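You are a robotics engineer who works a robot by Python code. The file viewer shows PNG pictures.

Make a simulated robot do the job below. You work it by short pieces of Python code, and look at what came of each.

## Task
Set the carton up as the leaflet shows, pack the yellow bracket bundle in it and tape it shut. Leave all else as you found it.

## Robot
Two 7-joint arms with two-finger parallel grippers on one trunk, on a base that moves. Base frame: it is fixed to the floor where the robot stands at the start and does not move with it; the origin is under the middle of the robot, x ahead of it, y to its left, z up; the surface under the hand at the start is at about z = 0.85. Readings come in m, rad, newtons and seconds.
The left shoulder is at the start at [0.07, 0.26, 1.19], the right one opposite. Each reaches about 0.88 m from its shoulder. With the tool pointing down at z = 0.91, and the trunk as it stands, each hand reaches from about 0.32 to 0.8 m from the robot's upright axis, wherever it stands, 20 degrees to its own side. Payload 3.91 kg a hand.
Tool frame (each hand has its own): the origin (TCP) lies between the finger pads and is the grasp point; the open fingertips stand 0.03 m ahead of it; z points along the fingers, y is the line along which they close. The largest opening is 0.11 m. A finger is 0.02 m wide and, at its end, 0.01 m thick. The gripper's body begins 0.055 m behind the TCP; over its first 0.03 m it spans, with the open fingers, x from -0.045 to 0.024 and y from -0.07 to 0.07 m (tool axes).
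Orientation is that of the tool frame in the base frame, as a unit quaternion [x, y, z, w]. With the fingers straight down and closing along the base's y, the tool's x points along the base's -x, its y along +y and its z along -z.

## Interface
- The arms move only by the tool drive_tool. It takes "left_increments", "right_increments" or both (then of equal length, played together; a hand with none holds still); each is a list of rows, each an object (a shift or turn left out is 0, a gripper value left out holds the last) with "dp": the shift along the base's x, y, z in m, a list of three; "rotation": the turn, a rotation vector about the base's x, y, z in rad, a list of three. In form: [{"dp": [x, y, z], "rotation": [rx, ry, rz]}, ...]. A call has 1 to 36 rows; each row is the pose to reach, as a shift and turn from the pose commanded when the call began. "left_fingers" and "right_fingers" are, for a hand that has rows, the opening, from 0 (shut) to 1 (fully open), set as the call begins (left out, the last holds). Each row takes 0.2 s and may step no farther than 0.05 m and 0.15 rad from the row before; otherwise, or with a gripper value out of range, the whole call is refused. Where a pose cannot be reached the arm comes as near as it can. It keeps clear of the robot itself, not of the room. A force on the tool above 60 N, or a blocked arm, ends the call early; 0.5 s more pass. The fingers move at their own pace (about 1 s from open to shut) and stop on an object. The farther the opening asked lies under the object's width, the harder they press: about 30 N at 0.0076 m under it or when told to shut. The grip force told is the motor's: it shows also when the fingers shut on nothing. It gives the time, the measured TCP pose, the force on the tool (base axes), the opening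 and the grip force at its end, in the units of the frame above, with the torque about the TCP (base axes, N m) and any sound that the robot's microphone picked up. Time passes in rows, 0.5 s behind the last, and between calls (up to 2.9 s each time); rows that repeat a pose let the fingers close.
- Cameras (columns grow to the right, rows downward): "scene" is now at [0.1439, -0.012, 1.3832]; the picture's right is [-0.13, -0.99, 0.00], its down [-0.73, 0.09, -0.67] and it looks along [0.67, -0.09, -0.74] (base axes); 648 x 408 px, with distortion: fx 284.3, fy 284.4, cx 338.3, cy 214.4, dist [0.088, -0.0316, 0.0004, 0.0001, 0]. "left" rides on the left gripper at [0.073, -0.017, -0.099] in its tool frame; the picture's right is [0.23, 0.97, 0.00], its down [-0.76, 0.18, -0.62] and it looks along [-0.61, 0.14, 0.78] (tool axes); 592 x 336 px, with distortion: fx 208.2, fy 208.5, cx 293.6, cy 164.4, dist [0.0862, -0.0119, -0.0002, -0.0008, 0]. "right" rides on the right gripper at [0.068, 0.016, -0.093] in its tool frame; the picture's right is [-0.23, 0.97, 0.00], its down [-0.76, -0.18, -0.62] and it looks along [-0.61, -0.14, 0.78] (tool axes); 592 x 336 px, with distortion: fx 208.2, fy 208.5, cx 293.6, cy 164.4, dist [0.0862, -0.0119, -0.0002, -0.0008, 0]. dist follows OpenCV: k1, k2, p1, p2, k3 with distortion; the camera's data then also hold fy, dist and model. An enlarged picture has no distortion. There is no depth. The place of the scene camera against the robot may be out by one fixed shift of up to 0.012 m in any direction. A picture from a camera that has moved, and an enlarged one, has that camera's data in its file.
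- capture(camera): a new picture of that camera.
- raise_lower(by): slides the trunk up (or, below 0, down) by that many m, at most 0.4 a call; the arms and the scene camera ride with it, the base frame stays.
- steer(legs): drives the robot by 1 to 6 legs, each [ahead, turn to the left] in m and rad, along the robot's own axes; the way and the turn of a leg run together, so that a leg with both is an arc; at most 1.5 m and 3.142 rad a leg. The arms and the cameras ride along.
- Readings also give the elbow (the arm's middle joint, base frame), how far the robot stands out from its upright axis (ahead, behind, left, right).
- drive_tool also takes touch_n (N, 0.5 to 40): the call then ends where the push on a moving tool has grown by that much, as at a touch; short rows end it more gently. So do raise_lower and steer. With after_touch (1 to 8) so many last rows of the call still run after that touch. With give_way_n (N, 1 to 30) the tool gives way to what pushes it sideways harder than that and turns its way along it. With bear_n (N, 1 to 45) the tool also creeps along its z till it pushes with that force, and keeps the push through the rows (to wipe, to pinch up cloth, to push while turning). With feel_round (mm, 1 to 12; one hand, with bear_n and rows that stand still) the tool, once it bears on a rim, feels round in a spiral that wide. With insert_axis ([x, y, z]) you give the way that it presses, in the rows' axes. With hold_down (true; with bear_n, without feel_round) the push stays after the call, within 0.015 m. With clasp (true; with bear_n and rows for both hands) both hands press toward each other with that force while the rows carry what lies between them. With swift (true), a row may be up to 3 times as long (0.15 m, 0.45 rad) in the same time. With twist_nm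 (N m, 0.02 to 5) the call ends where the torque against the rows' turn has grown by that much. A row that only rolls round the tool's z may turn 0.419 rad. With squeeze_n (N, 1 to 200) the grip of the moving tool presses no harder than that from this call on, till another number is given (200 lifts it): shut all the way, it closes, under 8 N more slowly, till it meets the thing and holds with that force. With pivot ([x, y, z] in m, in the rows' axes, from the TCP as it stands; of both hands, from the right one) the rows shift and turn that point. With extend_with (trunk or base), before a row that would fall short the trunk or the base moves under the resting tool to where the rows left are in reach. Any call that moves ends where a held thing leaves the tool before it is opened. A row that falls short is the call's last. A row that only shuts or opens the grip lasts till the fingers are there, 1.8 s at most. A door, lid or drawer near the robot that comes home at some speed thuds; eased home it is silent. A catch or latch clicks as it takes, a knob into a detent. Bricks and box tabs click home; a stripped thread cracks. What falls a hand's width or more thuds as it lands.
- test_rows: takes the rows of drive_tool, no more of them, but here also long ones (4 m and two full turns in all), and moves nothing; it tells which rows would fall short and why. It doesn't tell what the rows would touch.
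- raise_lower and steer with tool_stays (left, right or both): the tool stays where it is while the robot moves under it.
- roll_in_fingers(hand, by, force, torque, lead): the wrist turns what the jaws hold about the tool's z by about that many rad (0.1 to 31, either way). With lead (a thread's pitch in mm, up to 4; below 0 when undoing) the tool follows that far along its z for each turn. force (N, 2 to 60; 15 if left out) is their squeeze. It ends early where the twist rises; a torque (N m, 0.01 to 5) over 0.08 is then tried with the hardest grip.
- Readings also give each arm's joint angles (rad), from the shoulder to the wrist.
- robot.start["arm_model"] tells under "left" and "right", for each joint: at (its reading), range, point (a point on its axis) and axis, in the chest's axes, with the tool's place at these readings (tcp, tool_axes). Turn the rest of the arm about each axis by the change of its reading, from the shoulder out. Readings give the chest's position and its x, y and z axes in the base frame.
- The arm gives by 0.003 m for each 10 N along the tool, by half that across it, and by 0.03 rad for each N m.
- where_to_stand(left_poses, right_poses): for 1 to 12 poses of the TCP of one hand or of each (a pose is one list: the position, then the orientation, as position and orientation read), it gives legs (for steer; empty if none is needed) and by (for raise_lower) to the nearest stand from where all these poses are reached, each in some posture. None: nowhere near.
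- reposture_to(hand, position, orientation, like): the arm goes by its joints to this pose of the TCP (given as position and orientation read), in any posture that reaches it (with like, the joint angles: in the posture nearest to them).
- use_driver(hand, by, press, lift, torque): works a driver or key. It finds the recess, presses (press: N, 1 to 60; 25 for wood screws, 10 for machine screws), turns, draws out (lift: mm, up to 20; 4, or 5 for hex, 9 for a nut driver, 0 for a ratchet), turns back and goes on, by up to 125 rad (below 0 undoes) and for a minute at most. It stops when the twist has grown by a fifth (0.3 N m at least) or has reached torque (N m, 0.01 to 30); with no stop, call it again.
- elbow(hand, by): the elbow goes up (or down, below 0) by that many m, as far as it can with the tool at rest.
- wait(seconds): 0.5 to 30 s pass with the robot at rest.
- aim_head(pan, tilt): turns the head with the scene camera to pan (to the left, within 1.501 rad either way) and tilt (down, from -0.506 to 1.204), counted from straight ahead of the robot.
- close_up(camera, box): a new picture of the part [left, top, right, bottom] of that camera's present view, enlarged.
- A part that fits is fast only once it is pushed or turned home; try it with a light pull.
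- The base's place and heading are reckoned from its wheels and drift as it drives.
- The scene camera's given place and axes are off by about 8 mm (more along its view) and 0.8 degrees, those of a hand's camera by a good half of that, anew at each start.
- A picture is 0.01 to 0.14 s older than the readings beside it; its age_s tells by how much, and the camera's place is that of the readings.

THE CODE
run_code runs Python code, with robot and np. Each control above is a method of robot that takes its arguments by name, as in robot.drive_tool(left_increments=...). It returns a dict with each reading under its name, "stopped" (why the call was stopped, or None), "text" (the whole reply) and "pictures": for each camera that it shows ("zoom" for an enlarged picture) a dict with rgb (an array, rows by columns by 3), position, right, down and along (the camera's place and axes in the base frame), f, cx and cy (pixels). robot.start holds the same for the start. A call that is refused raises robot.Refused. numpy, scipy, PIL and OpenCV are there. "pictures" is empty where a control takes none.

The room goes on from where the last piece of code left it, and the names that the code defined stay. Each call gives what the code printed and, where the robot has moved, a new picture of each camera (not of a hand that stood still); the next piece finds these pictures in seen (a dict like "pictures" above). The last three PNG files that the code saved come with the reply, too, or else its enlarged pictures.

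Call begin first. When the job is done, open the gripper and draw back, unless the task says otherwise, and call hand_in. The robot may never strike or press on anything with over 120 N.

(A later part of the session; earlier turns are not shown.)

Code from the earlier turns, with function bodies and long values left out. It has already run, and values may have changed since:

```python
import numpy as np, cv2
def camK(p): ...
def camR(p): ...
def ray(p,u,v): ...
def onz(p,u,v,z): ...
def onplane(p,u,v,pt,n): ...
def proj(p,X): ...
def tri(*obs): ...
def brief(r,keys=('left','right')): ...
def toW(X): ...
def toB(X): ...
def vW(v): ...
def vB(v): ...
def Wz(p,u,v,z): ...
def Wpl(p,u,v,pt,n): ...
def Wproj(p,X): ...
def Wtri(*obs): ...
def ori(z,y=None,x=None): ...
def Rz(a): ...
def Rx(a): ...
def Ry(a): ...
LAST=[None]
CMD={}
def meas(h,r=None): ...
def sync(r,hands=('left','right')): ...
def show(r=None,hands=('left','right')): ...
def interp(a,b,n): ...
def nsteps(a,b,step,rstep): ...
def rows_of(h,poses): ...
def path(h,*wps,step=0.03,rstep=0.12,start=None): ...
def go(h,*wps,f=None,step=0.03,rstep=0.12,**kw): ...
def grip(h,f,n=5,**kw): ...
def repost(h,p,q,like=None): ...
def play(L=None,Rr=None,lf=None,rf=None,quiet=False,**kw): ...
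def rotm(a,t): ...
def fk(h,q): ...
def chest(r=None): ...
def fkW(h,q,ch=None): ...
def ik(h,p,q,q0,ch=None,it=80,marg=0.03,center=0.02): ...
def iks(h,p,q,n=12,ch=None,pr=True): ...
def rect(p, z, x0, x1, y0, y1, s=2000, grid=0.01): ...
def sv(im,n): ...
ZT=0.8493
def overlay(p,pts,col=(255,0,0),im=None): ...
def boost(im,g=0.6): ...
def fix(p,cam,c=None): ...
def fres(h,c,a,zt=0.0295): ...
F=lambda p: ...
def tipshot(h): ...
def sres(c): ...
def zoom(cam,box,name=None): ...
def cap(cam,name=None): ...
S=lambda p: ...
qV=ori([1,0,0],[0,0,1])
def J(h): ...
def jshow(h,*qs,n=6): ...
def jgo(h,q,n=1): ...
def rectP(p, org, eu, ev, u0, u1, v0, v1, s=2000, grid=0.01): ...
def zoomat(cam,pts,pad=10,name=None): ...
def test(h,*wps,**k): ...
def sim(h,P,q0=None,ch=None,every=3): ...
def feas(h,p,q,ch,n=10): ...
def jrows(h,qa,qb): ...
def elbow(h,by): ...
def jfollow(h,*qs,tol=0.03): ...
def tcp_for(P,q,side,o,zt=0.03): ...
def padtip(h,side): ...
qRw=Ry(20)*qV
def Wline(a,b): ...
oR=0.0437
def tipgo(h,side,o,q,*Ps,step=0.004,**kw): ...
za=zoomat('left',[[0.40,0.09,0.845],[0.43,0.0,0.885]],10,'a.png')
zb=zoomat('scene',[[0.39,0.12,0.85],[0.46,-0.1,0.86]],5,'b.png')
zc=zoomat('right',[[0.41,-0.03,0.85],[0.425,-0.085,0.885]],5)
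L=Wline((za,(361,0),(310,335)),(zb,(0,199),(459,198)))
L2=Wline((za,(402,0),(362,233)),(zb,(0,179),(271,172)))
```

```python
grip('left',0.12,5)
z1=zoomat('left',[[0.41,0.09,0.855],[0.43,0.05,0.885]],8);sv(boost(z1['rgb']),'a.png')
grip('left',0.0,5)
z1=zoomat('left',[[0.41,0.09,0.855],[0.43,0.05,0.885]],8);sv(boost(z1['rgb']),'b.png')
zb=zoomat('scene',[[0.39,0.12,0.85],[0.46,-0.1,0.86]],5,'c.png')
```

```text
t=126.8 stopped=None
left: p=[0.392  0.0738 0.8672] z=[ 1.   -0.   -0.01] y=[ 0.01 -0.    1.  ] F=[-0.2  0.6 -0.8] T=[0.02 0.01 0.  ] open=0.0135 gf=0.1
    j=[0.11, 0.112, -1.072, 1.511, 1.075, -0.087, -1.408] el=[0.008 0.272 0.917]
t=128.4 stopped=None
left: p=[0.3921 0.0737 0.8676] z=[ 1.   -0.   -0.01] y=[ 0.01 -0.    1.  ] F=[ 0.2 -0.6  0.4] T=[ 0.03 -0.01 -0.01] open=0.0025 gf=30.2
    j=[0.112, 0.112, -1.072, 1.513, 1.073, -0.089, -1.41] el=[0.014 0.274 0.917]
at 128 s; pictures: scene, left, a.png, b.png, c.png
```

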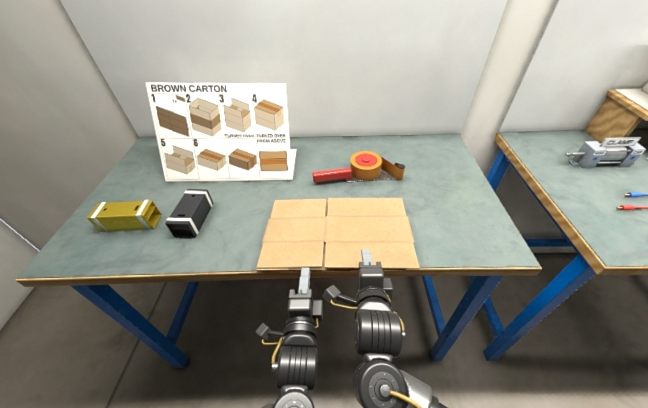

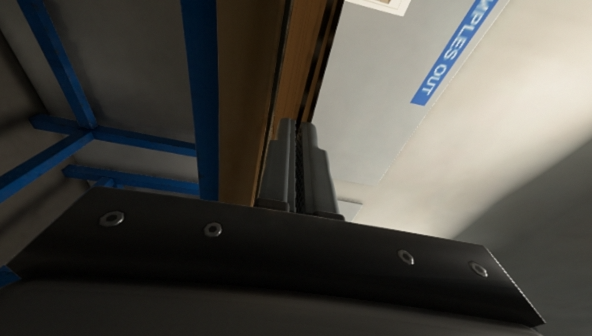

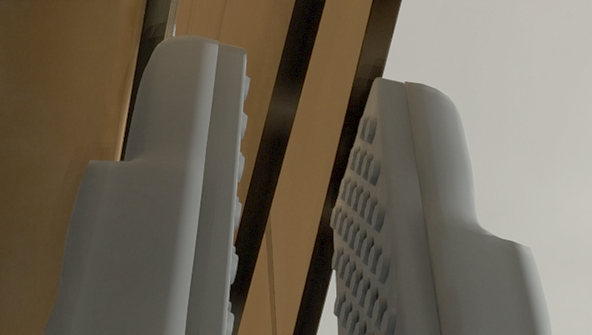

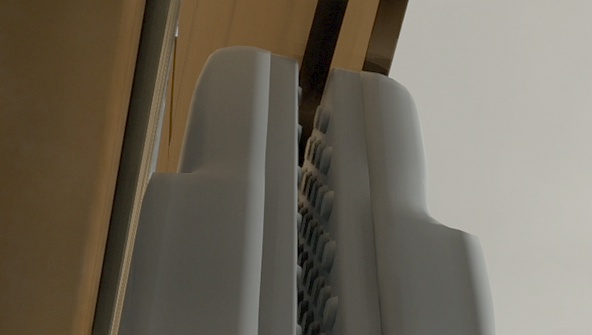

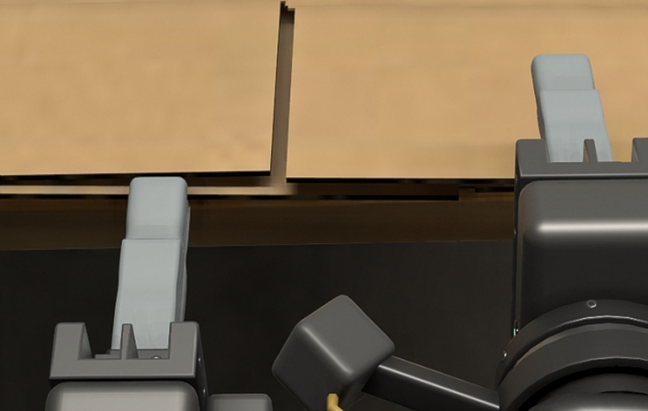

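```python
tipgo('right',-1,oR,qRw,[0.424,-0.072,0.875],step=0.001)
go('left',CMD['left'][0]+[0,0,-0.007],step=0.0015)
tipgo('right',-1,oR,qRw,[0.431,-0.072,0.876],step=0.0015)
zc=zoomat('right',[[0.41,-0.03,0.85],[0.425,-0.085,0.885]],8);sv(boost(zc['rgb']),'a.png')
z1=zoomat('left',[[0.41,0.12,0.85],[0.43,0.05,0.885]],8);sv(boost(z1['rgb']),'b.png')
```

```text
t=129.7 stopped=None
right: p=[ 0.4034 -0.0724  0.9068] z=[ 0.94  0.   -0.35] y=[0.35 0.   0.94] F=[-0.3  0.  -1. ] T=[ 0.03  0.03 -0.02] open=0.0442 gf=0.6
    j=[0.246, 0.113, -1.121, 1.785, 1.157, -0.695, 1.48] el=[ 0.052 -0.277  0.924]
t=131.1 stopped=None
left: p=[0.3931 0.0729 0.8613] z=[ 1. -0. -0.] y=[0. 0. 1.] F=[ 0.1 -0.8  0. ] T=[ 0.02  0.02 -0.01] open=0.0025 gf=30.1
    j=[0.108, 0.105, -1.068, 1.482, 1.07, -0.072, -1.389] el=[0.011 0.272 0.915]
t=132.5 stopped=None
right: p=[ 0.4117 -0.0731  0.9082] z=[ 0.94  0.   -0.35] y=[0.35 0.   0.94] F=[-0.7  0.9 -1.5] T=[0.04 0.03 0.01] open=0.0442 gf=0.5
    j=[0.258, 0.112, -1.11, 1.77, 1.136, -0.702, 1.497] el=[ 0.051 -0.277  0.93 ]
at 133 s; pictures: scene, right, left, a.png, b.png
```

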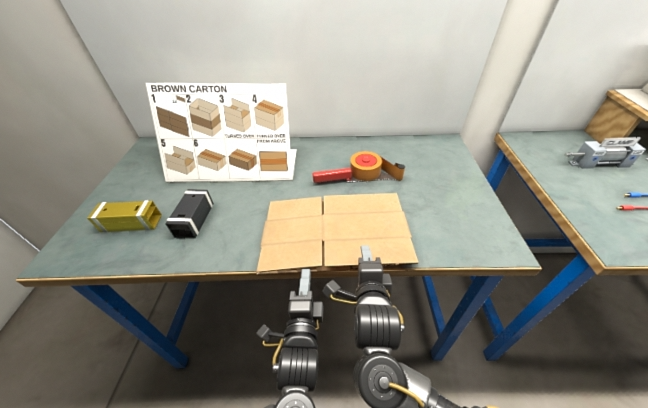

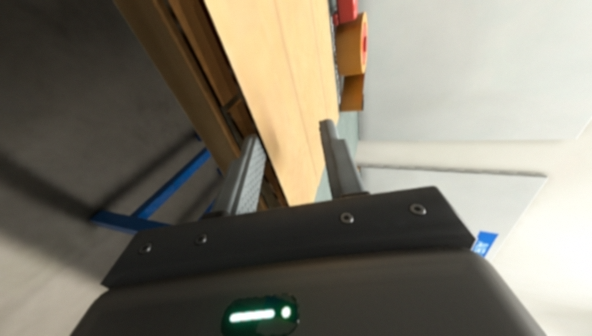

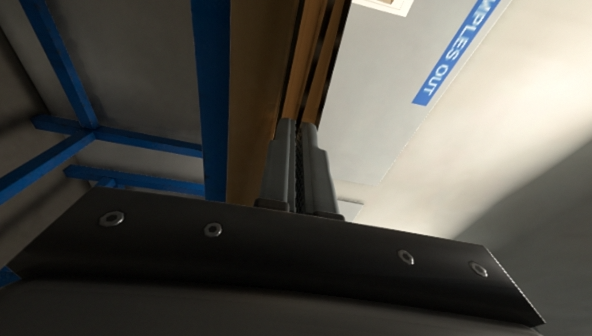

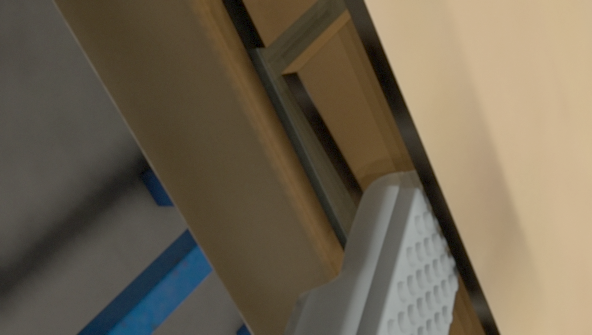

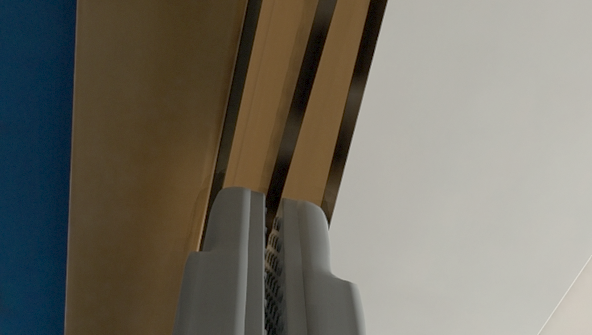

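```python
pl,ql=CMD['left'];pr,qr=CMD['right']
play(L=interp(CMD['left'],(pl+[-0.035,0,-0.002],ql),12),Rr=interp(CMD['right'],(pr+[-0.046,0,-0.008],qr),12))
zb=zoomat('scene',[[0.36,0.22,0.85],[0.7,-0.24,0.86]],10,'a.png')
zc=zoomat('right',[[0.37,-0.03,0.85],[0.385,-0.085,0.885]],8);sv(boost(zc['rgb']),'b.png')
```

```text
t=135.2 stopped=None
left: p=[0.3574 0.0748 0.8578] z=[ 1. -0. -0.] y=[0. 0. 1.] F=[ 1.  -0.3  0.4] T=[0.03 0.02 0.01] open=0.0025 gf=29.6
    j=[0.052, 0.124, -1.115, 1.539, 1.127, -0.045, -1.419] el=[-0.01   0.28   0.914]
right: p=[ 0.3661 -0.0724  0.8988] z=[ 0.94  0.   -0.35] y=[0.35 0.   0.94] F=[ 1.2 -0.9  0.2] T=[-0.02  0.02  0.  ] open=0.0439 gf=0.1
    j=[0.159, 0.115, -1.145, 1.854, 1.216, -0.627, 1.403] el=[ 0.013 -0.278  0.918]
at 135 s; pictures: scene, right, left, a.png, b.png
```

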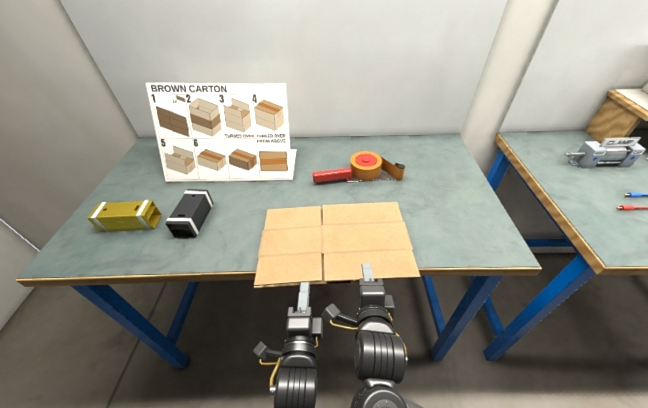

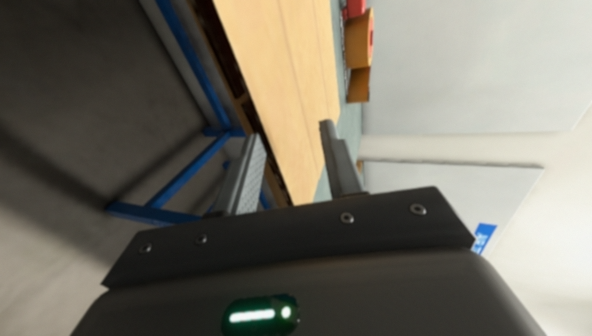

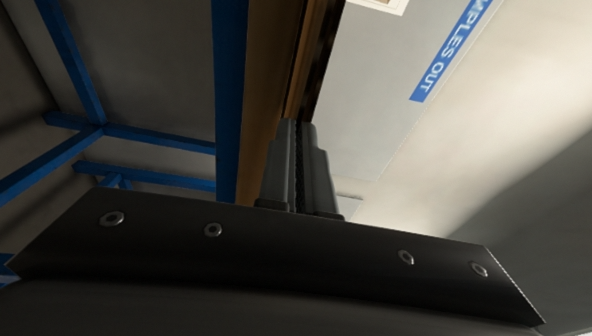

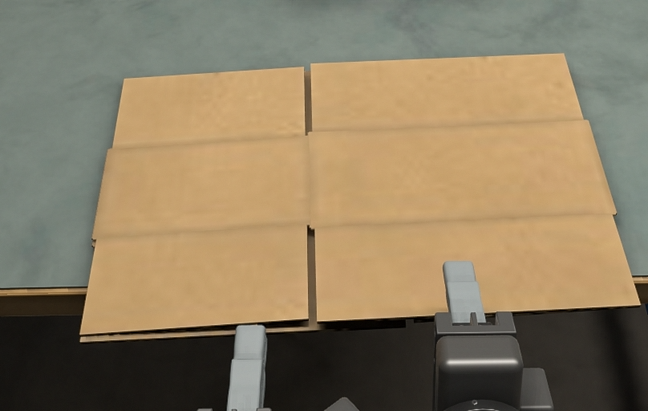

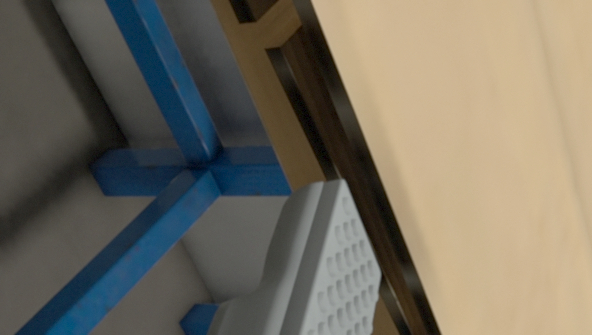

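```python
print(Wz(zb,80,334,0.856),Wz(zb,640,305,0.856),Wz(zb,124,79,0.856),Wz(zb,564,54,0.856),Wz(zb,317,322,0.863))
go('right',CMD['right'][0]+[-0.02,-0.01,0],quiet=True)
go('left',CMD['left'][0]+[0,0,-0.004],step=0.002,quiet=True)
grip('left',0.3,4,quiet=True)
go('left',[0.335,0.075,0.853],[0.335,0.165,0.853],step=0.02,quiet=True)
go('left',[0.388,0.165,0.853],step=0.01,quiet=True)
grip('left',0.0,6)
zb=zoomat('scene',[[0.36,0.22,0.85],[0.7,-0.24,0.86]],10,'a.png')
```

```text
[0.3887 0.1984 0.856 ] [ 0.4074 -0.2112  0.856 ] [0.6503 0.2085 0.856 ] [ 0.6778 -0.1973  0.856 ] [0.392 0.027 0.863]
t=143.1 stopped=None
left: p=[0.3885 0.1659 0.8552] z=[ 1. -0.  0.] y=[-0.    0.01  1.  ] F=[-0.1 -0.3  2.7] T=[-0.16 -0.08  0.  ] open=0.0075 gf=30.6
    j=[0.079, 0.319, -1.045, 1.588, 1.044, -0.087, -1.262] el=[0.001 0.351 0.925]
at 143 s; pictures: scene, right, left, a.png
```

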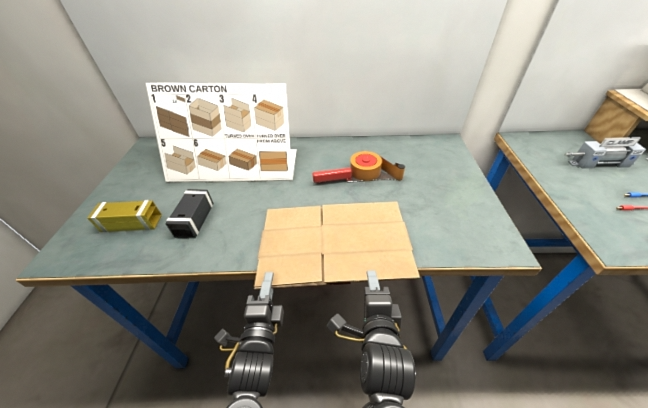

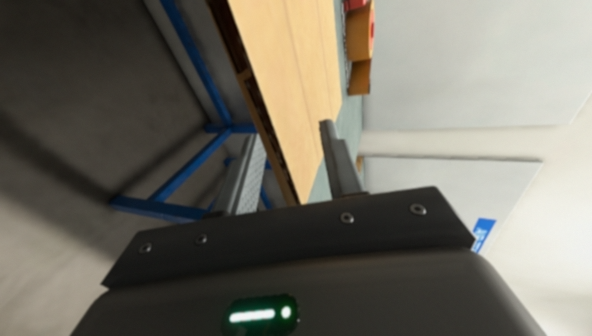

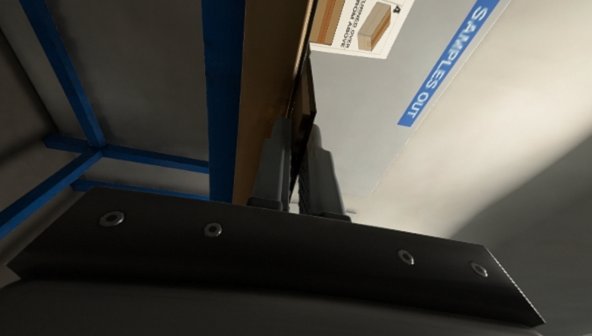

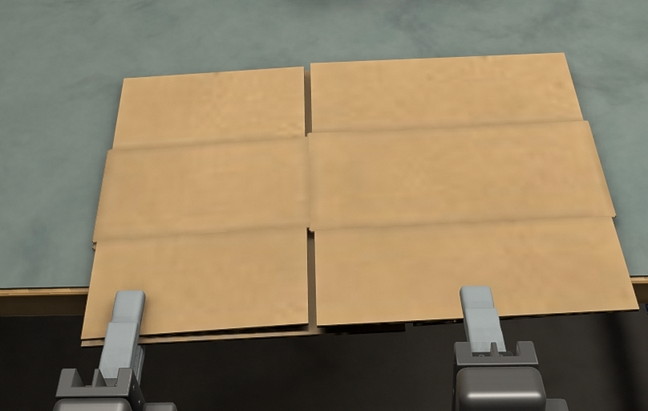

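```python
go('left',([0.388,0.165,0.8555],Rz(-2.8)*qV),rstep=0.01,step=0.002)
tipgo('right',-1,oR,qRw,[0.368,-0.072,0.856],step=0.01,quiet=True);grip('right',0.4,2,quiet=True)
za=zoomat('right',[[0.37,-0.03,0.842],[0.39,-0.10,0.87]],8);sv(boost(za['rgb']),'a.png')
zb=zoomat('scene',[[0.36,0.04,0.85],[0.42,-0.22,0.86]],5,'b.png')
```

```text
t=144.4 stopped=None
left: p=[0.3876 0.166  0.8549] z=[ 1.   -0.05  0.  ] y=[-0.    0.01  1.  ] F=[-0.1  0.3  1.3] T=[-0.14 -0.06  0.15] open=0.0075 gf=29.8
    j=[0.084, 0.353, -1.056, 1.607, 1.009, -0.087, -1.244] el=[0.003 0.364 0.928]
at 146 s; pictures: scene, right, a.png, b.png
```

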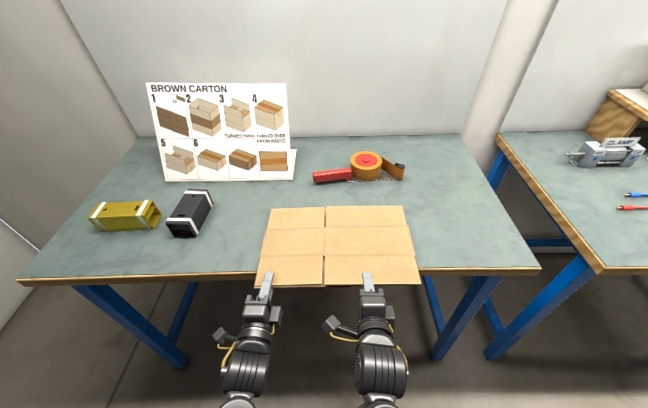

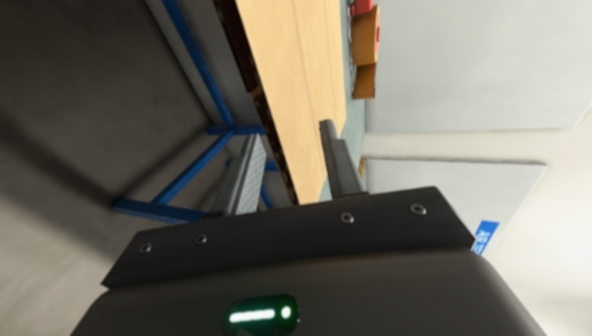

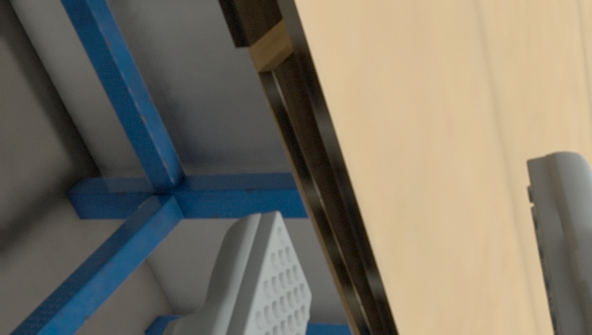

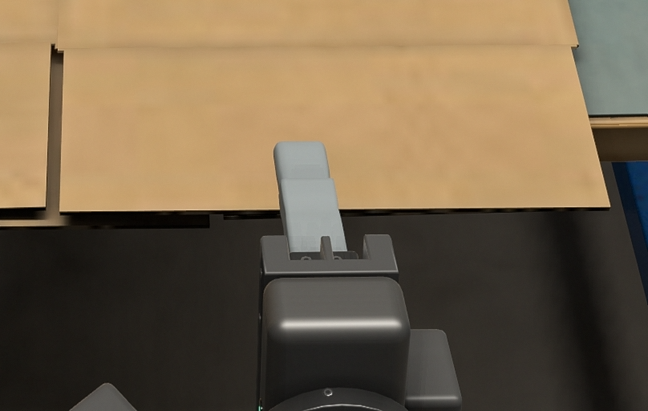

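```python
L=Wline((za,(294,0),(398,335)),(zb,(60,211),(610,207)))
E=L(1,-0.072);print(E,Wtri((za,260,72),(zb,223,219)))
zP=E[2]-0.003-0.001
tipgo('right',-1,oR,qRw,[E[0]-0.005,-0.072,zP],[E[0]+0.005,-0.072,zP],step=0.002)
tipgo('right',-1,oR,qRw,[E[0]+0.008,-0.072,zP+0.006],[E[0]+0.014,-0.072,zP+0.010],step=0.0015)
za=zoomat('right',[[0.385,-0.03,0.842],[0.41,-0.10,0.88]],8);sv(boost(za['rgb']),'a.png')
show()
```

```text
[ 0.3839 -0.072   0.8611] (array([ 0.3868, -0.0438,  0.848 ]), array([0.0008, 0.0008]))
t=148.3 stopped=None
right: p=[ 0.3686 -0.0717  0.8881] z=[ 0.94  0.   -0.35] y=[ 0.35 -0.    0.94] F=[-2.   0.3  1. ] T=[-0.05  0.05 -0.06] open=0.0439 gf=0.1
    j=[0.131, 0.105, -1.096, 1.82, 1.148, -0.599, 1.438] el=[ 0.009 -0.275  0.917]
t=150.6 stopped=None
right: p=[ 0.3778 -0.0727  0.8981] z=[ 0.94  0.   -0.35] y=[0.35 0.   0.94] F=[-4.1  0.3 -2. ] T=[-0.02  0.13  0.03] open=0.0437 gf=1.8
    j=[0.148, 0.098, -1.079, 1.833, 1.145, -0.63, 1.414] el=[ 0.014 -0.271  0.92 ]
t=150.6 stopped=None
left: p=[0.3884 0.1656 0.8554] z=[ 1.   -0.03  0.  ] y=[-0.    0.01  1.  ] F=[ 3.5 -0.9  1.1] T=[-0.21 -0.08  0.56] open=0.0075 gf=30.0
    j=[0.082, 0.342, -1.052, 1.604, 1.019, -0.089, -1.25] el=[0.004 0.361 0.929]
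right: p=[ 0.3778 -0.0727  0.8981] z=[ 0.94  0.   -0.35] y=[0.35 0.   0.94] F=[-4.1  0.3 -2. ] T=[-0.02  0.13  0.03] open=0.0437 gf=1.8
    j=[0.148, 0.098, -1.079, 1.833, 1.145, -0.63, 1.414] el=[ 0.014 -0.271  0.92 ]
at 151 s; pictures: scene, right, a.png
```

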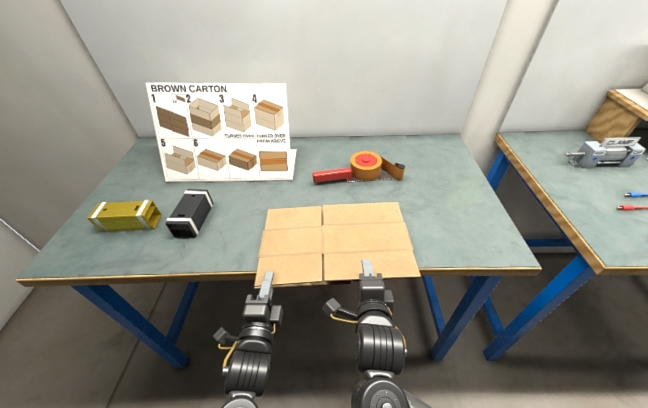

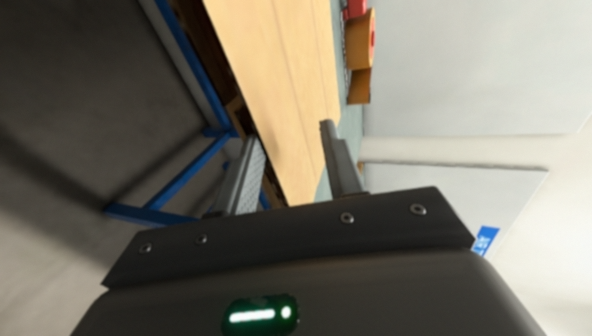

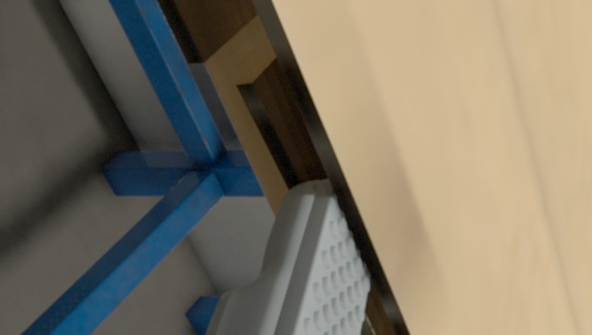

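```python
P0=padtip('right',-1);print(P0)
wp=[(tcp_for(P0+[-0.001*k/6,0,0.001*k/6],Ry(20-20*k/6)*qV,-1,oR),Ry(20-20*k/6)*qV) for k in range(1,7)]
go('right',*wp,step=0.01)
za=zoomat('right',[[0.385,-0.03,0.842],[0.41,-0.10,0.88]],8);sv(boost(za['rgb']),'a.png')
tipgo('right',-1,oR,qV,P0+[0.008,0,0.0005],step=0.001)
za=zoomat('right',[[0.385,-0.03,0.842],[0.41,-0.10,0.88]],8);sv(boost(za['rgb']),'b.png')
show()
```

```text
[ 0.3981 -0.0727  0.867 ]
t=152.2 stopped=None
right: p=[ 0.3688 -0.0732  0.8916] z=[ 1.    0.01 -0.01] y=[0.01 0.   1.  ] F=[-2.6  1.3 -2. ] T=[0.06 0.18 0.08] open=0.0436 gf=1.1
    j=[0.119, 0.136, -1.166, 1.628, 1.127, -0.145, 1.658] el=[ 0.002 -0.281  0.918]
t=154.4 stopped=None
right: p=[ 0.3777 -0.0733  0.8896] z=[ 1.    0.01 -0.01] y=[0.01 0.   1.  ] F=[-2.5  1.  -0.3] T=[0.03 0.14 0.1 ] open=0.0439 gf=0.3
    j=[0.133, 0.131, -1.155, 1.607, 1.114, -0.15, 1.672] el=[ 0.003 -0.279  0.918]
t=154.4 stopped=None
left: p=[0.3884 0.1657 0.855 ] z=[ 1.   -0.03  0.01] y=[-0.01  0.    1.  ] F=[ 2.8 -1.4  0.9] T=[-0.21 -0.1   0.58] open=0.0076 gf=30.2
    j=[0.082, 0.34, -1.052, 1.602, 1.021, -0.087, -1.25] el=[0.005 0.358 0.93 ]
right: p=[ 0.3777 -0.0733  0.8896] z=[ 1.    0.01 -0.01] y=[0.01 0.   1.  ] F=[-2.5  1.  -0.3] T=[0.03 0.14 0.1 ] open=0.0439 gf=0.3
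    j=[0.133, 0.131, -1.155, 1.607, 1.114, -0.15, 1.672] el=[ 0.003 -0.279  0.918]
at 154 s; pictures: scene, right, a.png, b.png
```

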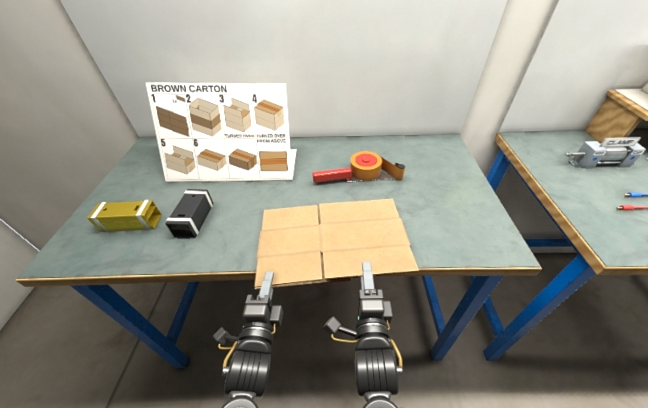

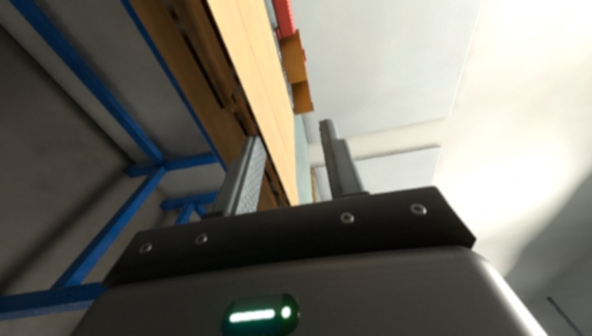

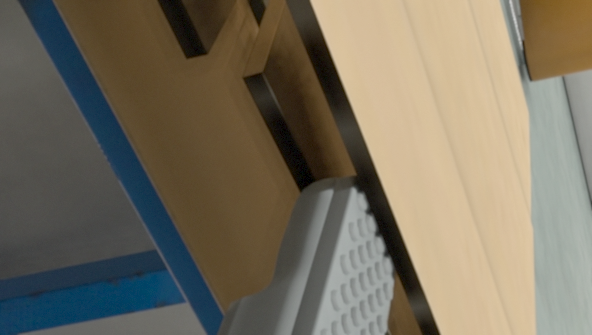

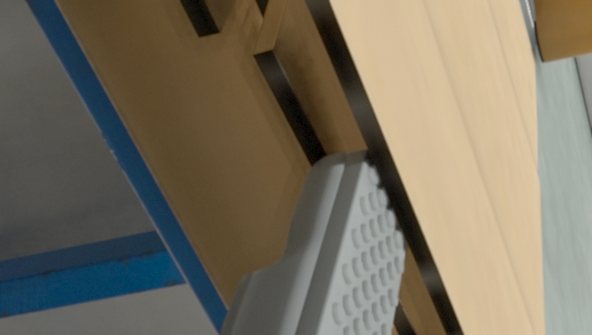

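```python
def force(t=1.5,pr=True):
    r=robot.wait(seconds=t);LAST[0]=r
    out={h:(vW(r[h+'_contact_force']),vW(r[h+'_ft_torque'])) for h in ('left','right')}
    if pr: print(' | '.join(f"{h} F={np.round(out[h][0],2)} T={np.round(out[h][1],3)} o={r[h+'_opening']}" for h in out))
    return out
r=robot.wait(seconds=1.5);print(r['text'])
P0=padtip('right',-1)
tipgo('right',-1,oR,qV,P0+[-0.002,0,0],step=0.001,quiet=True);force()
ims=[]
for dz in (0.006,0.012,0.018):
    tipgo('right',-1,oR,qV,P0+[-0.002,0,dz],step=0.0015,quiet=True);force()
    za=zoomat('right',[P0+[-0.015,0.04,dz-0.025],P0+[0.01,-0.03,dz+0.012]],8);ims.append(boost(za['rgb']))
sv(np.hstack([i[:,100:500] for i in ims]),'a.png')
```

```text
time: 155.9
left_position: [0.2763, -0.4192, 0.855]
left_orientation: [0.576, 0.407, 0.407, 0.581]
left_contact_force: [2.5, -2.0, 1.4]
left_mean force: [2.15, -1.98, 0.56]
left_ft_torque: [-0.24, 0.0, 0.54]
left_opening: 0.0075
left_gripper_force: 30.0
left_joint angles: [0.082, 0.34, -1.052, 1.602, 1.019, -0.087, -1.25]
left_elbow: [-0.03, -0.1187, 0.9296]
right_position: [0.1934, -0.6436, 0.8896]
right_orientation: [0.572, 0.42, 0.417, 0.568]
right_contact_force: [-3.4, 1.4, -1.9]
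right_mean force: [-2.38, 2.0, -1.16]
right_ft_torque: [0.07, 0.13, 0.06]
right_opening: 0.0439
right_gripper_force: 0.6
right_joint angles: [0.133, 0.131, -1.155, 1.607, 1.114, -0.152, 1.672]
right_elbow: [-0.2261, -0.7255, 0.9179]
trunk travel left (down, up): [-0.801, 0.139]
robot x, y, heading: [-0.2578, -0.4224, -0.334]
stands out: [0.535, 0.284, 0.439, 0.35]
chest position: [-0.2585, -0.4194, 1.2918]
chest axes: [[0.9451, -0.3267, -0.0001], [0.3267, 0.9451, 0.0], [0.0001, 0.0, 1.0]]
head pan, tilt: [0.0, 0.799]
left F=[ 2.8  -0.89  1.5 ] T=[-0.238 -0.045  0.59 ] o=0.0075 | right F=[-2.01  1.04 -1.2 ] T=[-0.024  0.108  0.05 ] o=0.0439
left F=[ 2.36 -1.13  2.6 ] T=[-0.32  -0.082  0.48 ] o=0.0076 | right F=[-2.57  1.8  -1.8 ] T=[-0.023  0.171  0.07 ] o=0.0444
left F=[0.7  0.43 2.6 ] T=[-0.344 -0.173 -0.02 ] o=0.0074 | right F=[ 0.47 -0.8  -1.5 ] T=[-0.021  0.067 -0.01 ] o=0.0443
left F=[-1.78 -0.36  4.4 ] T=[-0.506 -0.288 -0.1  ] o=0.0075 | right F=[ 0.92  0.08 -3.5 ] T=[-0.031  0.095 -0.02 ] o=0.0445
at 166 s; pictures: scene, right, a.png
```

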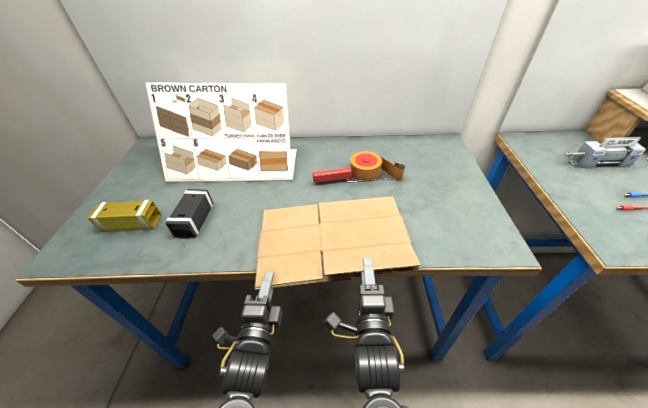

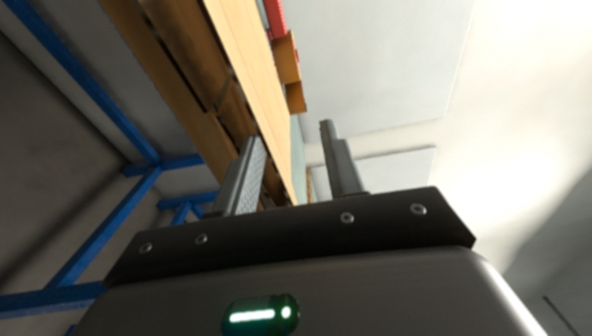

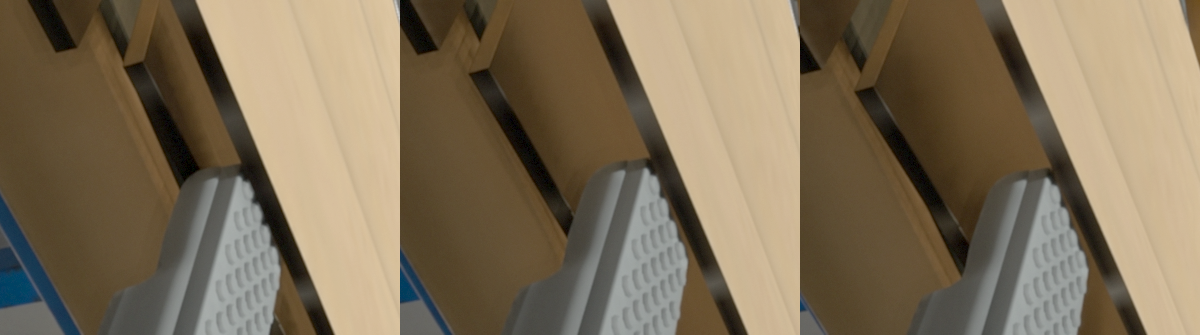

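```python
def force(t=1.5,pr=True):
    r=robot.wait(seconds=t);LAST[0]=r
    out={h:(vW(r[h+'_mean force']),vW(r[h+'_ft_torque'])) for h in ('left','right')}
    if pr: print(' | '.join(f"{h} F={np.round(out[h][0],2)} T={np.round(out[h][1],3)} o={r[h+'_opening']}" for h in out))
    return out
force()
P0=padtip('right',-1);print(P0)
tipgo('right',-1,oR,qV,P0+[0.003,0,-0.003],P0+[0.022,0,-0.005],step=0.002,quiet=True);force()
za=zoomat('right',[P0+[-0.015,0.06,-0.03],P0+[0.03,-0.03,0.012]],8);sv(boost(za['rgb']),'a.png')
zb=zoomat('scene',[[0.36,0.22,0.85],[0.7,-0.24,0.86]],10,'b.png')
```

```text
left F=[-0.45  0.33  3.85] T=[-0.5   -0.276 -0.06 ] o=0.0075 | right F=[ 0.63 -0.44 -3.41] T=[-0.05   0.089 -0.04 ] o=0.0445
[ 0.4069 -0.0744  0.8855]
left F=[2.74 0.12 3.2 ] T=[-0.385 -0.176  0.5  ] o=0.0074 | right F=[-2.76 -0.39 -3.08] T=[-0.081  0.121 -0.01 ] o=0.0443
at 172 s; pictures: scene, right, a.png, b.png
```

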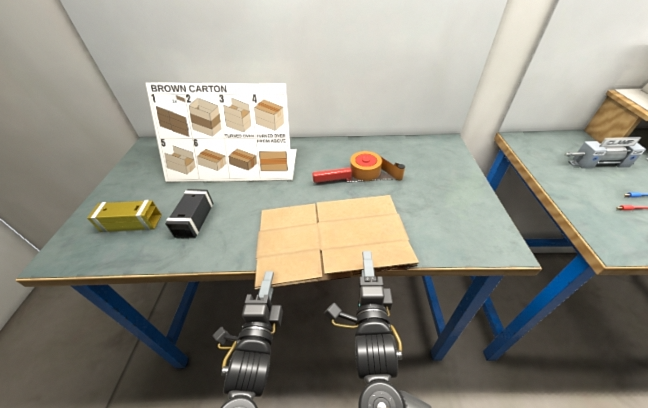

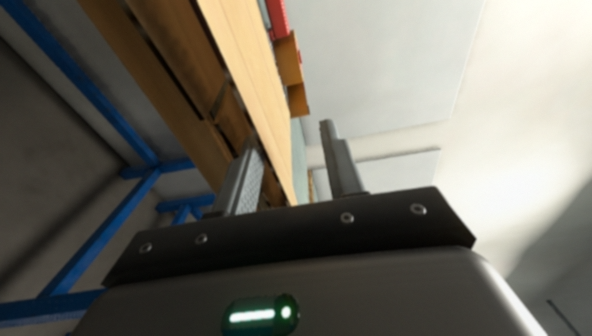

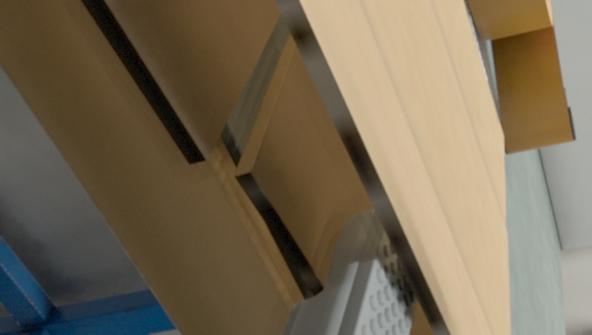

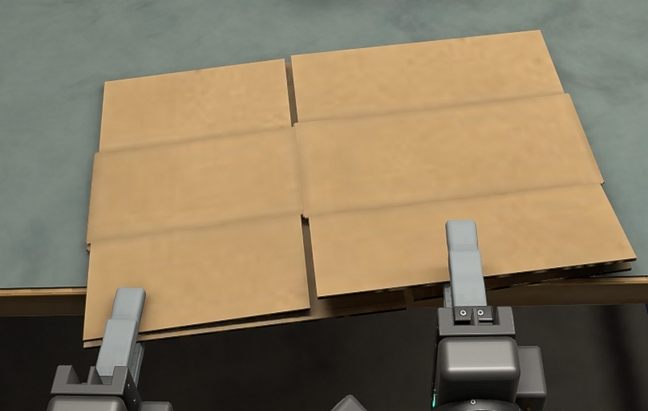

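```python
P0=padtip('right',-1)
for f in (0.27,0.15,0.05):
    go('right',(tcp_for(P0,qV,-1,f*0.11),qV),f=f,step=0.004,quiet=True)
grip('right',0.0,4);force()
grip('left',0.3,4,quiet=True)
go('left',[0.33,0.165,0.855],step=0.015,quiet=True);force()
za=zoomat('right',[P0+[-0.025,0.06,-0.03],P0+[0.01,-0.03,0.012]],8);sv(boost(za['rgb']),'a.png')
zb=zoomat('scene',[[0.36,0.22,0.85],[0.7,-0.24,0.86]],10,'b.png')
```

```text
t=176.9 stopped=None
right: p=[ 0.3985 -0.0742  0.882 ] z=[ 1.   -0.   -0.02] y=[0.02 0.02 1.  ] F=[-0.5  1.3 -1.2] T=[-0.62  0.52 -0.04] open=0.003 gf=30.5
    j=[0.169, 0.115, -1.124, 1.539, 1.075, -0.171, 1.7] el=[ 0.02  -0.276  0.92 ]
left F=[ 1.21 -1.89  5.32] T=[-0.713 -0.428  0.34 ] o=0.0077 | right F=[-1.32  1.6  -0.88] T=[-0.626  0.513 -0.06 ] o=0.003
left F=[-0.25  0.11  0.1 ] T=[ 0.013 -0.006  0.   ] o=0.0326 | right F=[-0.34 -0.09 -0.9 ] T=[-0.011  0.101 -0.04 ] o=0.0027
at 183 s; pictures: scene, right, left, a.png, b.png
```

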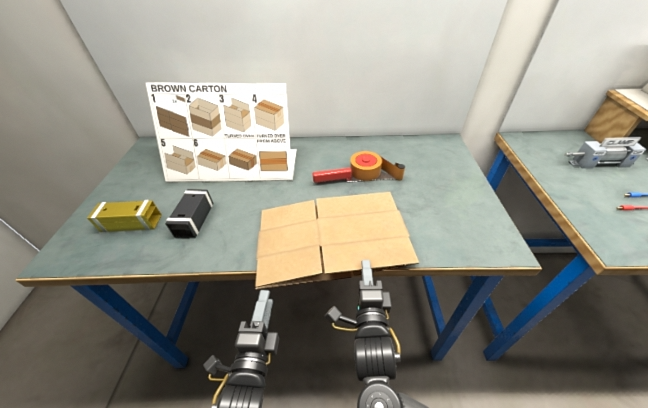

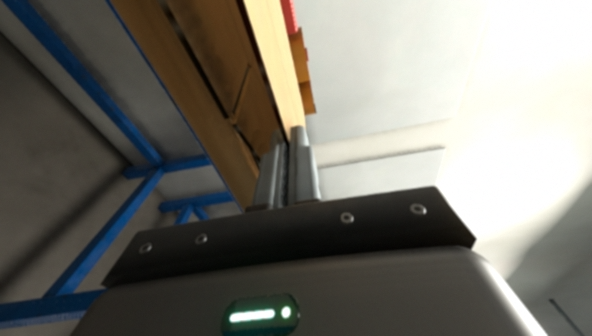

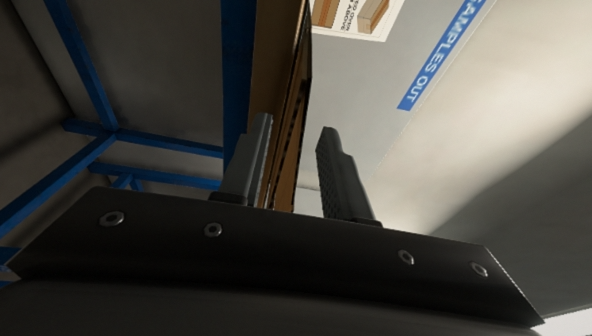

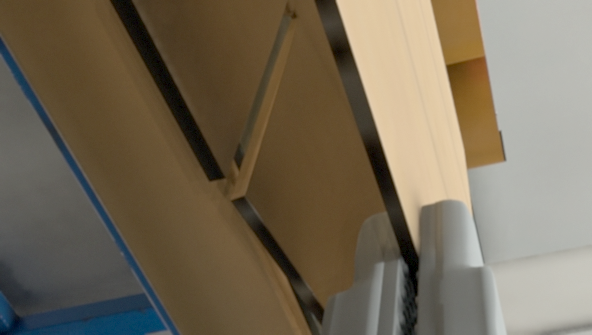

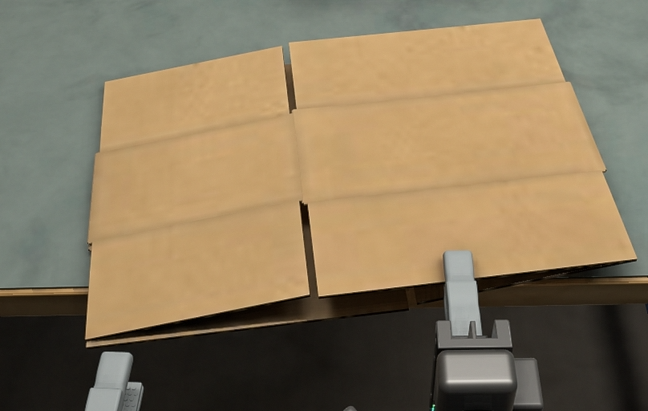

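```python
A=Wz(zb,319,295,0.884);B=Wz(zb,636,259,0.884);print(A,B,Wz(zb,85,346,0.853),Wz(zb,408,308,0.853))
yaw=np.degrees(np.arctan2(B[0]-A[0],A[1]-B[1]));print('yaw',yaw)
pr=meas('right')[0];xe=A[0]+(B[0]-A[0])*(A[1]-pr[1])/(A[1]-B[1]);print('edge at finger',xe,'overlap',pr[0]+0.03-xe)
go('right',([pr[0]-(xe-0.385),-0.095,0.884],Rz(-yaw)*qV),step=0.004,rstep=0.02);force()
zb=zoomat('scene',[[0.36,0.22,0.85],[0.7,-0.26,0.86]],10,'b.png')
```

```text
[0.4011 0.025  0.884 ] [ 0.4287 -0.2068  0.884 ] [0.3806 0.1938 0.853 ] [ 0.4089 -0.0396  0.853 ]
yaw 6.788178795262349
edge at finger 0.41311621364493817 overlap 0.017473030863062566
t=185.5 stopped=None
right: p=[ 0.3753 -0.0956  0.8851] z=[ 0.99 -0.12 -0.  ] y=[0. 0. 1.] F=[ 0.2  0.7 -1.3] T=[-0.03  0.12  0.01] open=0.0027 gf=29.6
    j=[0.101, 0.089, -1.101, 1.573, 1.185, -0.11, 1.646] el=[-0.001 -0.266  0.916]
left F=[0.04 0.3  0.04] T=[-0.013  0.006  0.   ] o=0.0326 | right F=[ 0.09  0.19 -0.99] T=[-0.03   0.158  0.04 ] o=0.0027
at 187 s; pictures: scene, right, b.png
```

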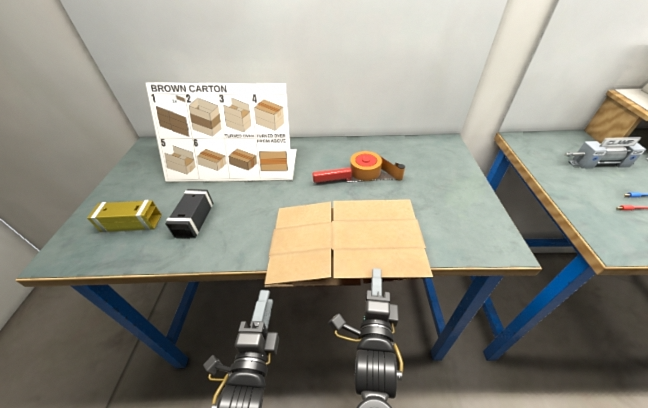

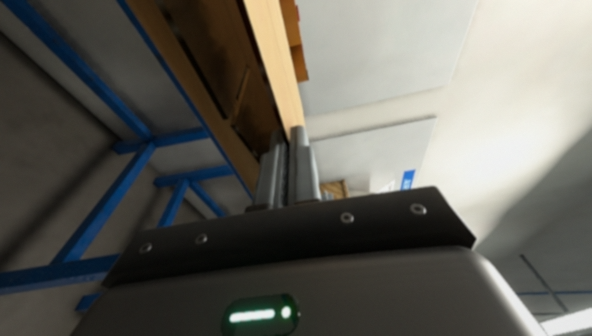

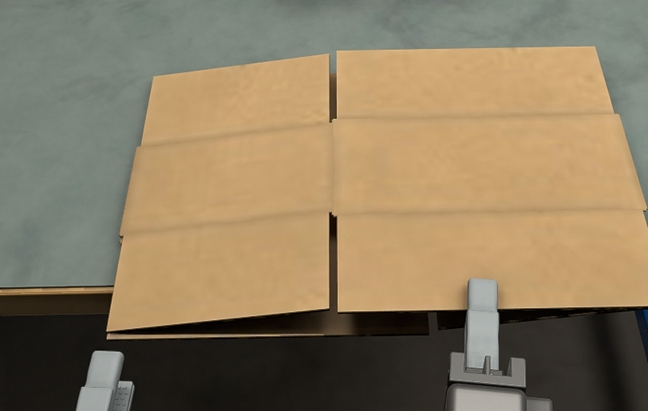

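```python
print(Wz(zb,107,331,0.857),Wz(zb,329,309,0.886),Wz(zb,337,312,0.8865),Wz(zb,428,334,0.854),Wz(zb,121,238,0.856))
qLs=Rx(-10)*qV;print(qLs.as_matrix())
go('left',([0.335,0.065,0.878],qLs),f=0.2,step=0.02,quiet=True);grip('left',0.2,2,quiet=True)
za=zoomat('left',[[0.385,0.12,0.845],[0.385,-0.06,0.895]],10,'a.png')
zb=zoomat('scene',[[0.36,0.19,0.85],[0.5,-0.12,0.89]],5,'b.png')
```

```text
[0.3896 0.1724 0.857 ] [0.3879 0.0104 0.886 ] [0.3851 0.0048 0.8865] [ 0.3858 -0.0611  0.854 ] [0.4729 0.1753 0.856 ]
[[ 0.      0.      1.    ]
 [ 0.9848  0.1736  0.    ]
 [-0.1736  0.9848  0.    ]]
at 189 s; pictures: scene, left, a.png, b.png
```

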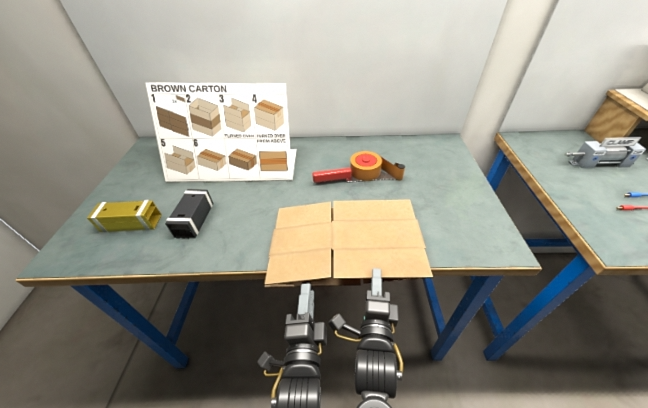

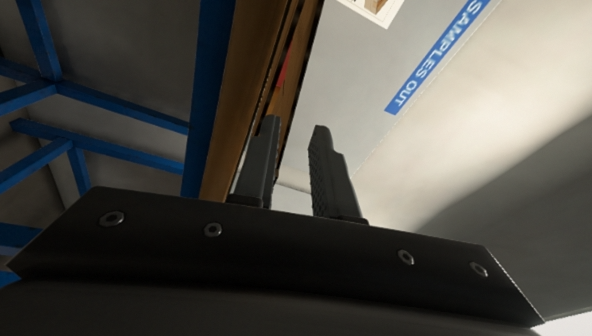

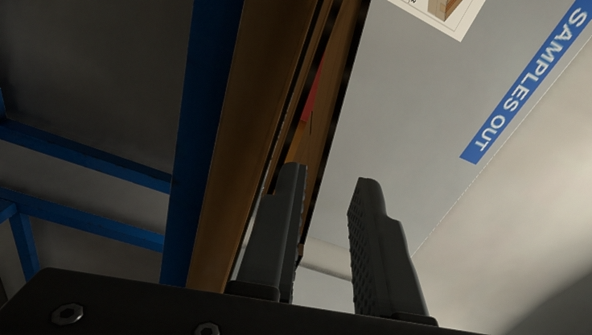

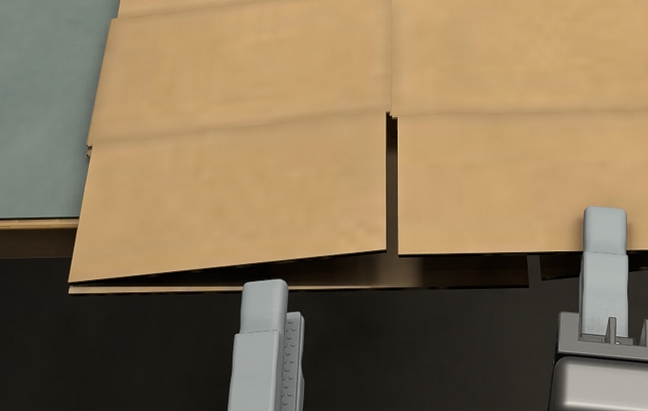

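```python
L=Wline((za,(370,0),(301,256)),(zb,(68,282),(386,250)));E=L(1,0.062);print(E,L(1,0.16),L(1,0.012))
L=Wline((za,(336,0),(279,172)),(zb,(68,293),(528,285)));print('B-L',L(1,0.062))
go('left',([0.345,0.062,E[2]-0.0005],qLs),f=0.11,step=0.005,quiet=True)
go('left',[E[0]-0.006,0.062,E[2]-0.0005],step=0.004)
go('left',[E[0]-0.006,0.062,E[2]-0.0015],f=0.0,step=0.0003,quiet=True);grip('left',0,3,quiet=True);force()
zb=zoomat('scene',[[0.36,0.19,0.85],[0.5,-0.2,0.89]],5,'b.png')
```

```text
[0.3892 0.062  0.876 ] [0.389  0.16   0.8601] [0.3892 0.012  0.8841]
B-L [0.3854 0.062  0.8547]
t=192.4 stopped=None
left: p=[0.3836 0.0611 0.8748] z=[ 1. -0.  0.] y=[-0.    0.17  0.98] F=[-0.2 -0.2  0.3] T=[ 0.02 -0.03  0.01] open=0.0126 gf=0.1
    j=[0.08, 0.075, -1.051, 1.538, 1.065, -0.063, -1.293] el=[0.001 0.262 0.91 ]
left F=[-0.19 -0.13  1.69] T=[ 0.083 -0.162  0.   ] o=0.0023 | right F=[-0.11 -0.04 -1.54] T=[-0.122  0.087  0.03 ] o=0.0027
at 196 s; pictures: scene, left, b.png
```

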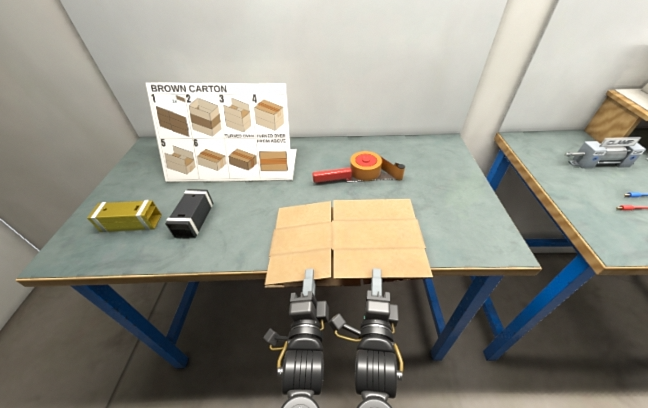

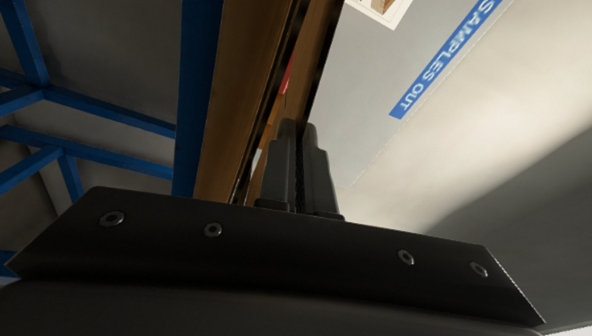

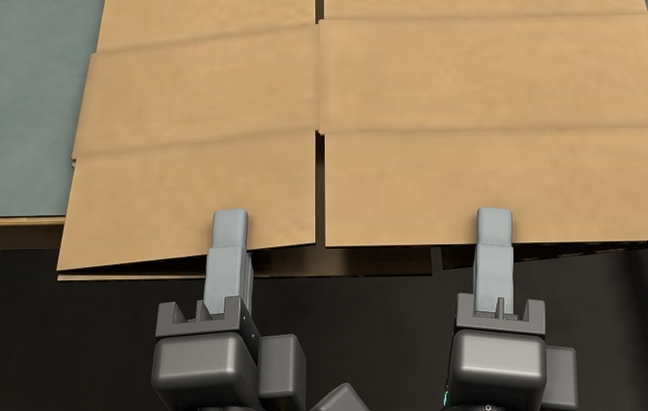

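```python
grip('right',0.1,3,quiet=True)
go('right',[0.335,-0.095,0.884],step=0.008,quiet=True)
go('right',([0.335,-0.118,0.861],qLs),f=0.11,step=0.01,quiet=True);force()
za=zoomat('right',[[0.385,-0.04,0.845],[0.385,-0.2,0.895]],10);sv(boost(za['rgb']),'a.png')
zb=zoomat('scene',[[0.36,-0.02,0.85],[0.45,-0.25,0.89]],5,'b.png')
```

```text
left F=[ 0.18 -0.04  0.46] T=[ 0.211 -0.037 -0.01 ] o=0.0023 | right F=[ 0.1   0.07 -0.03] T=[-0.006  0.019  0.03 ] o=0.0117
at 202 s; pictures: scene, right, a.png, b.png
```

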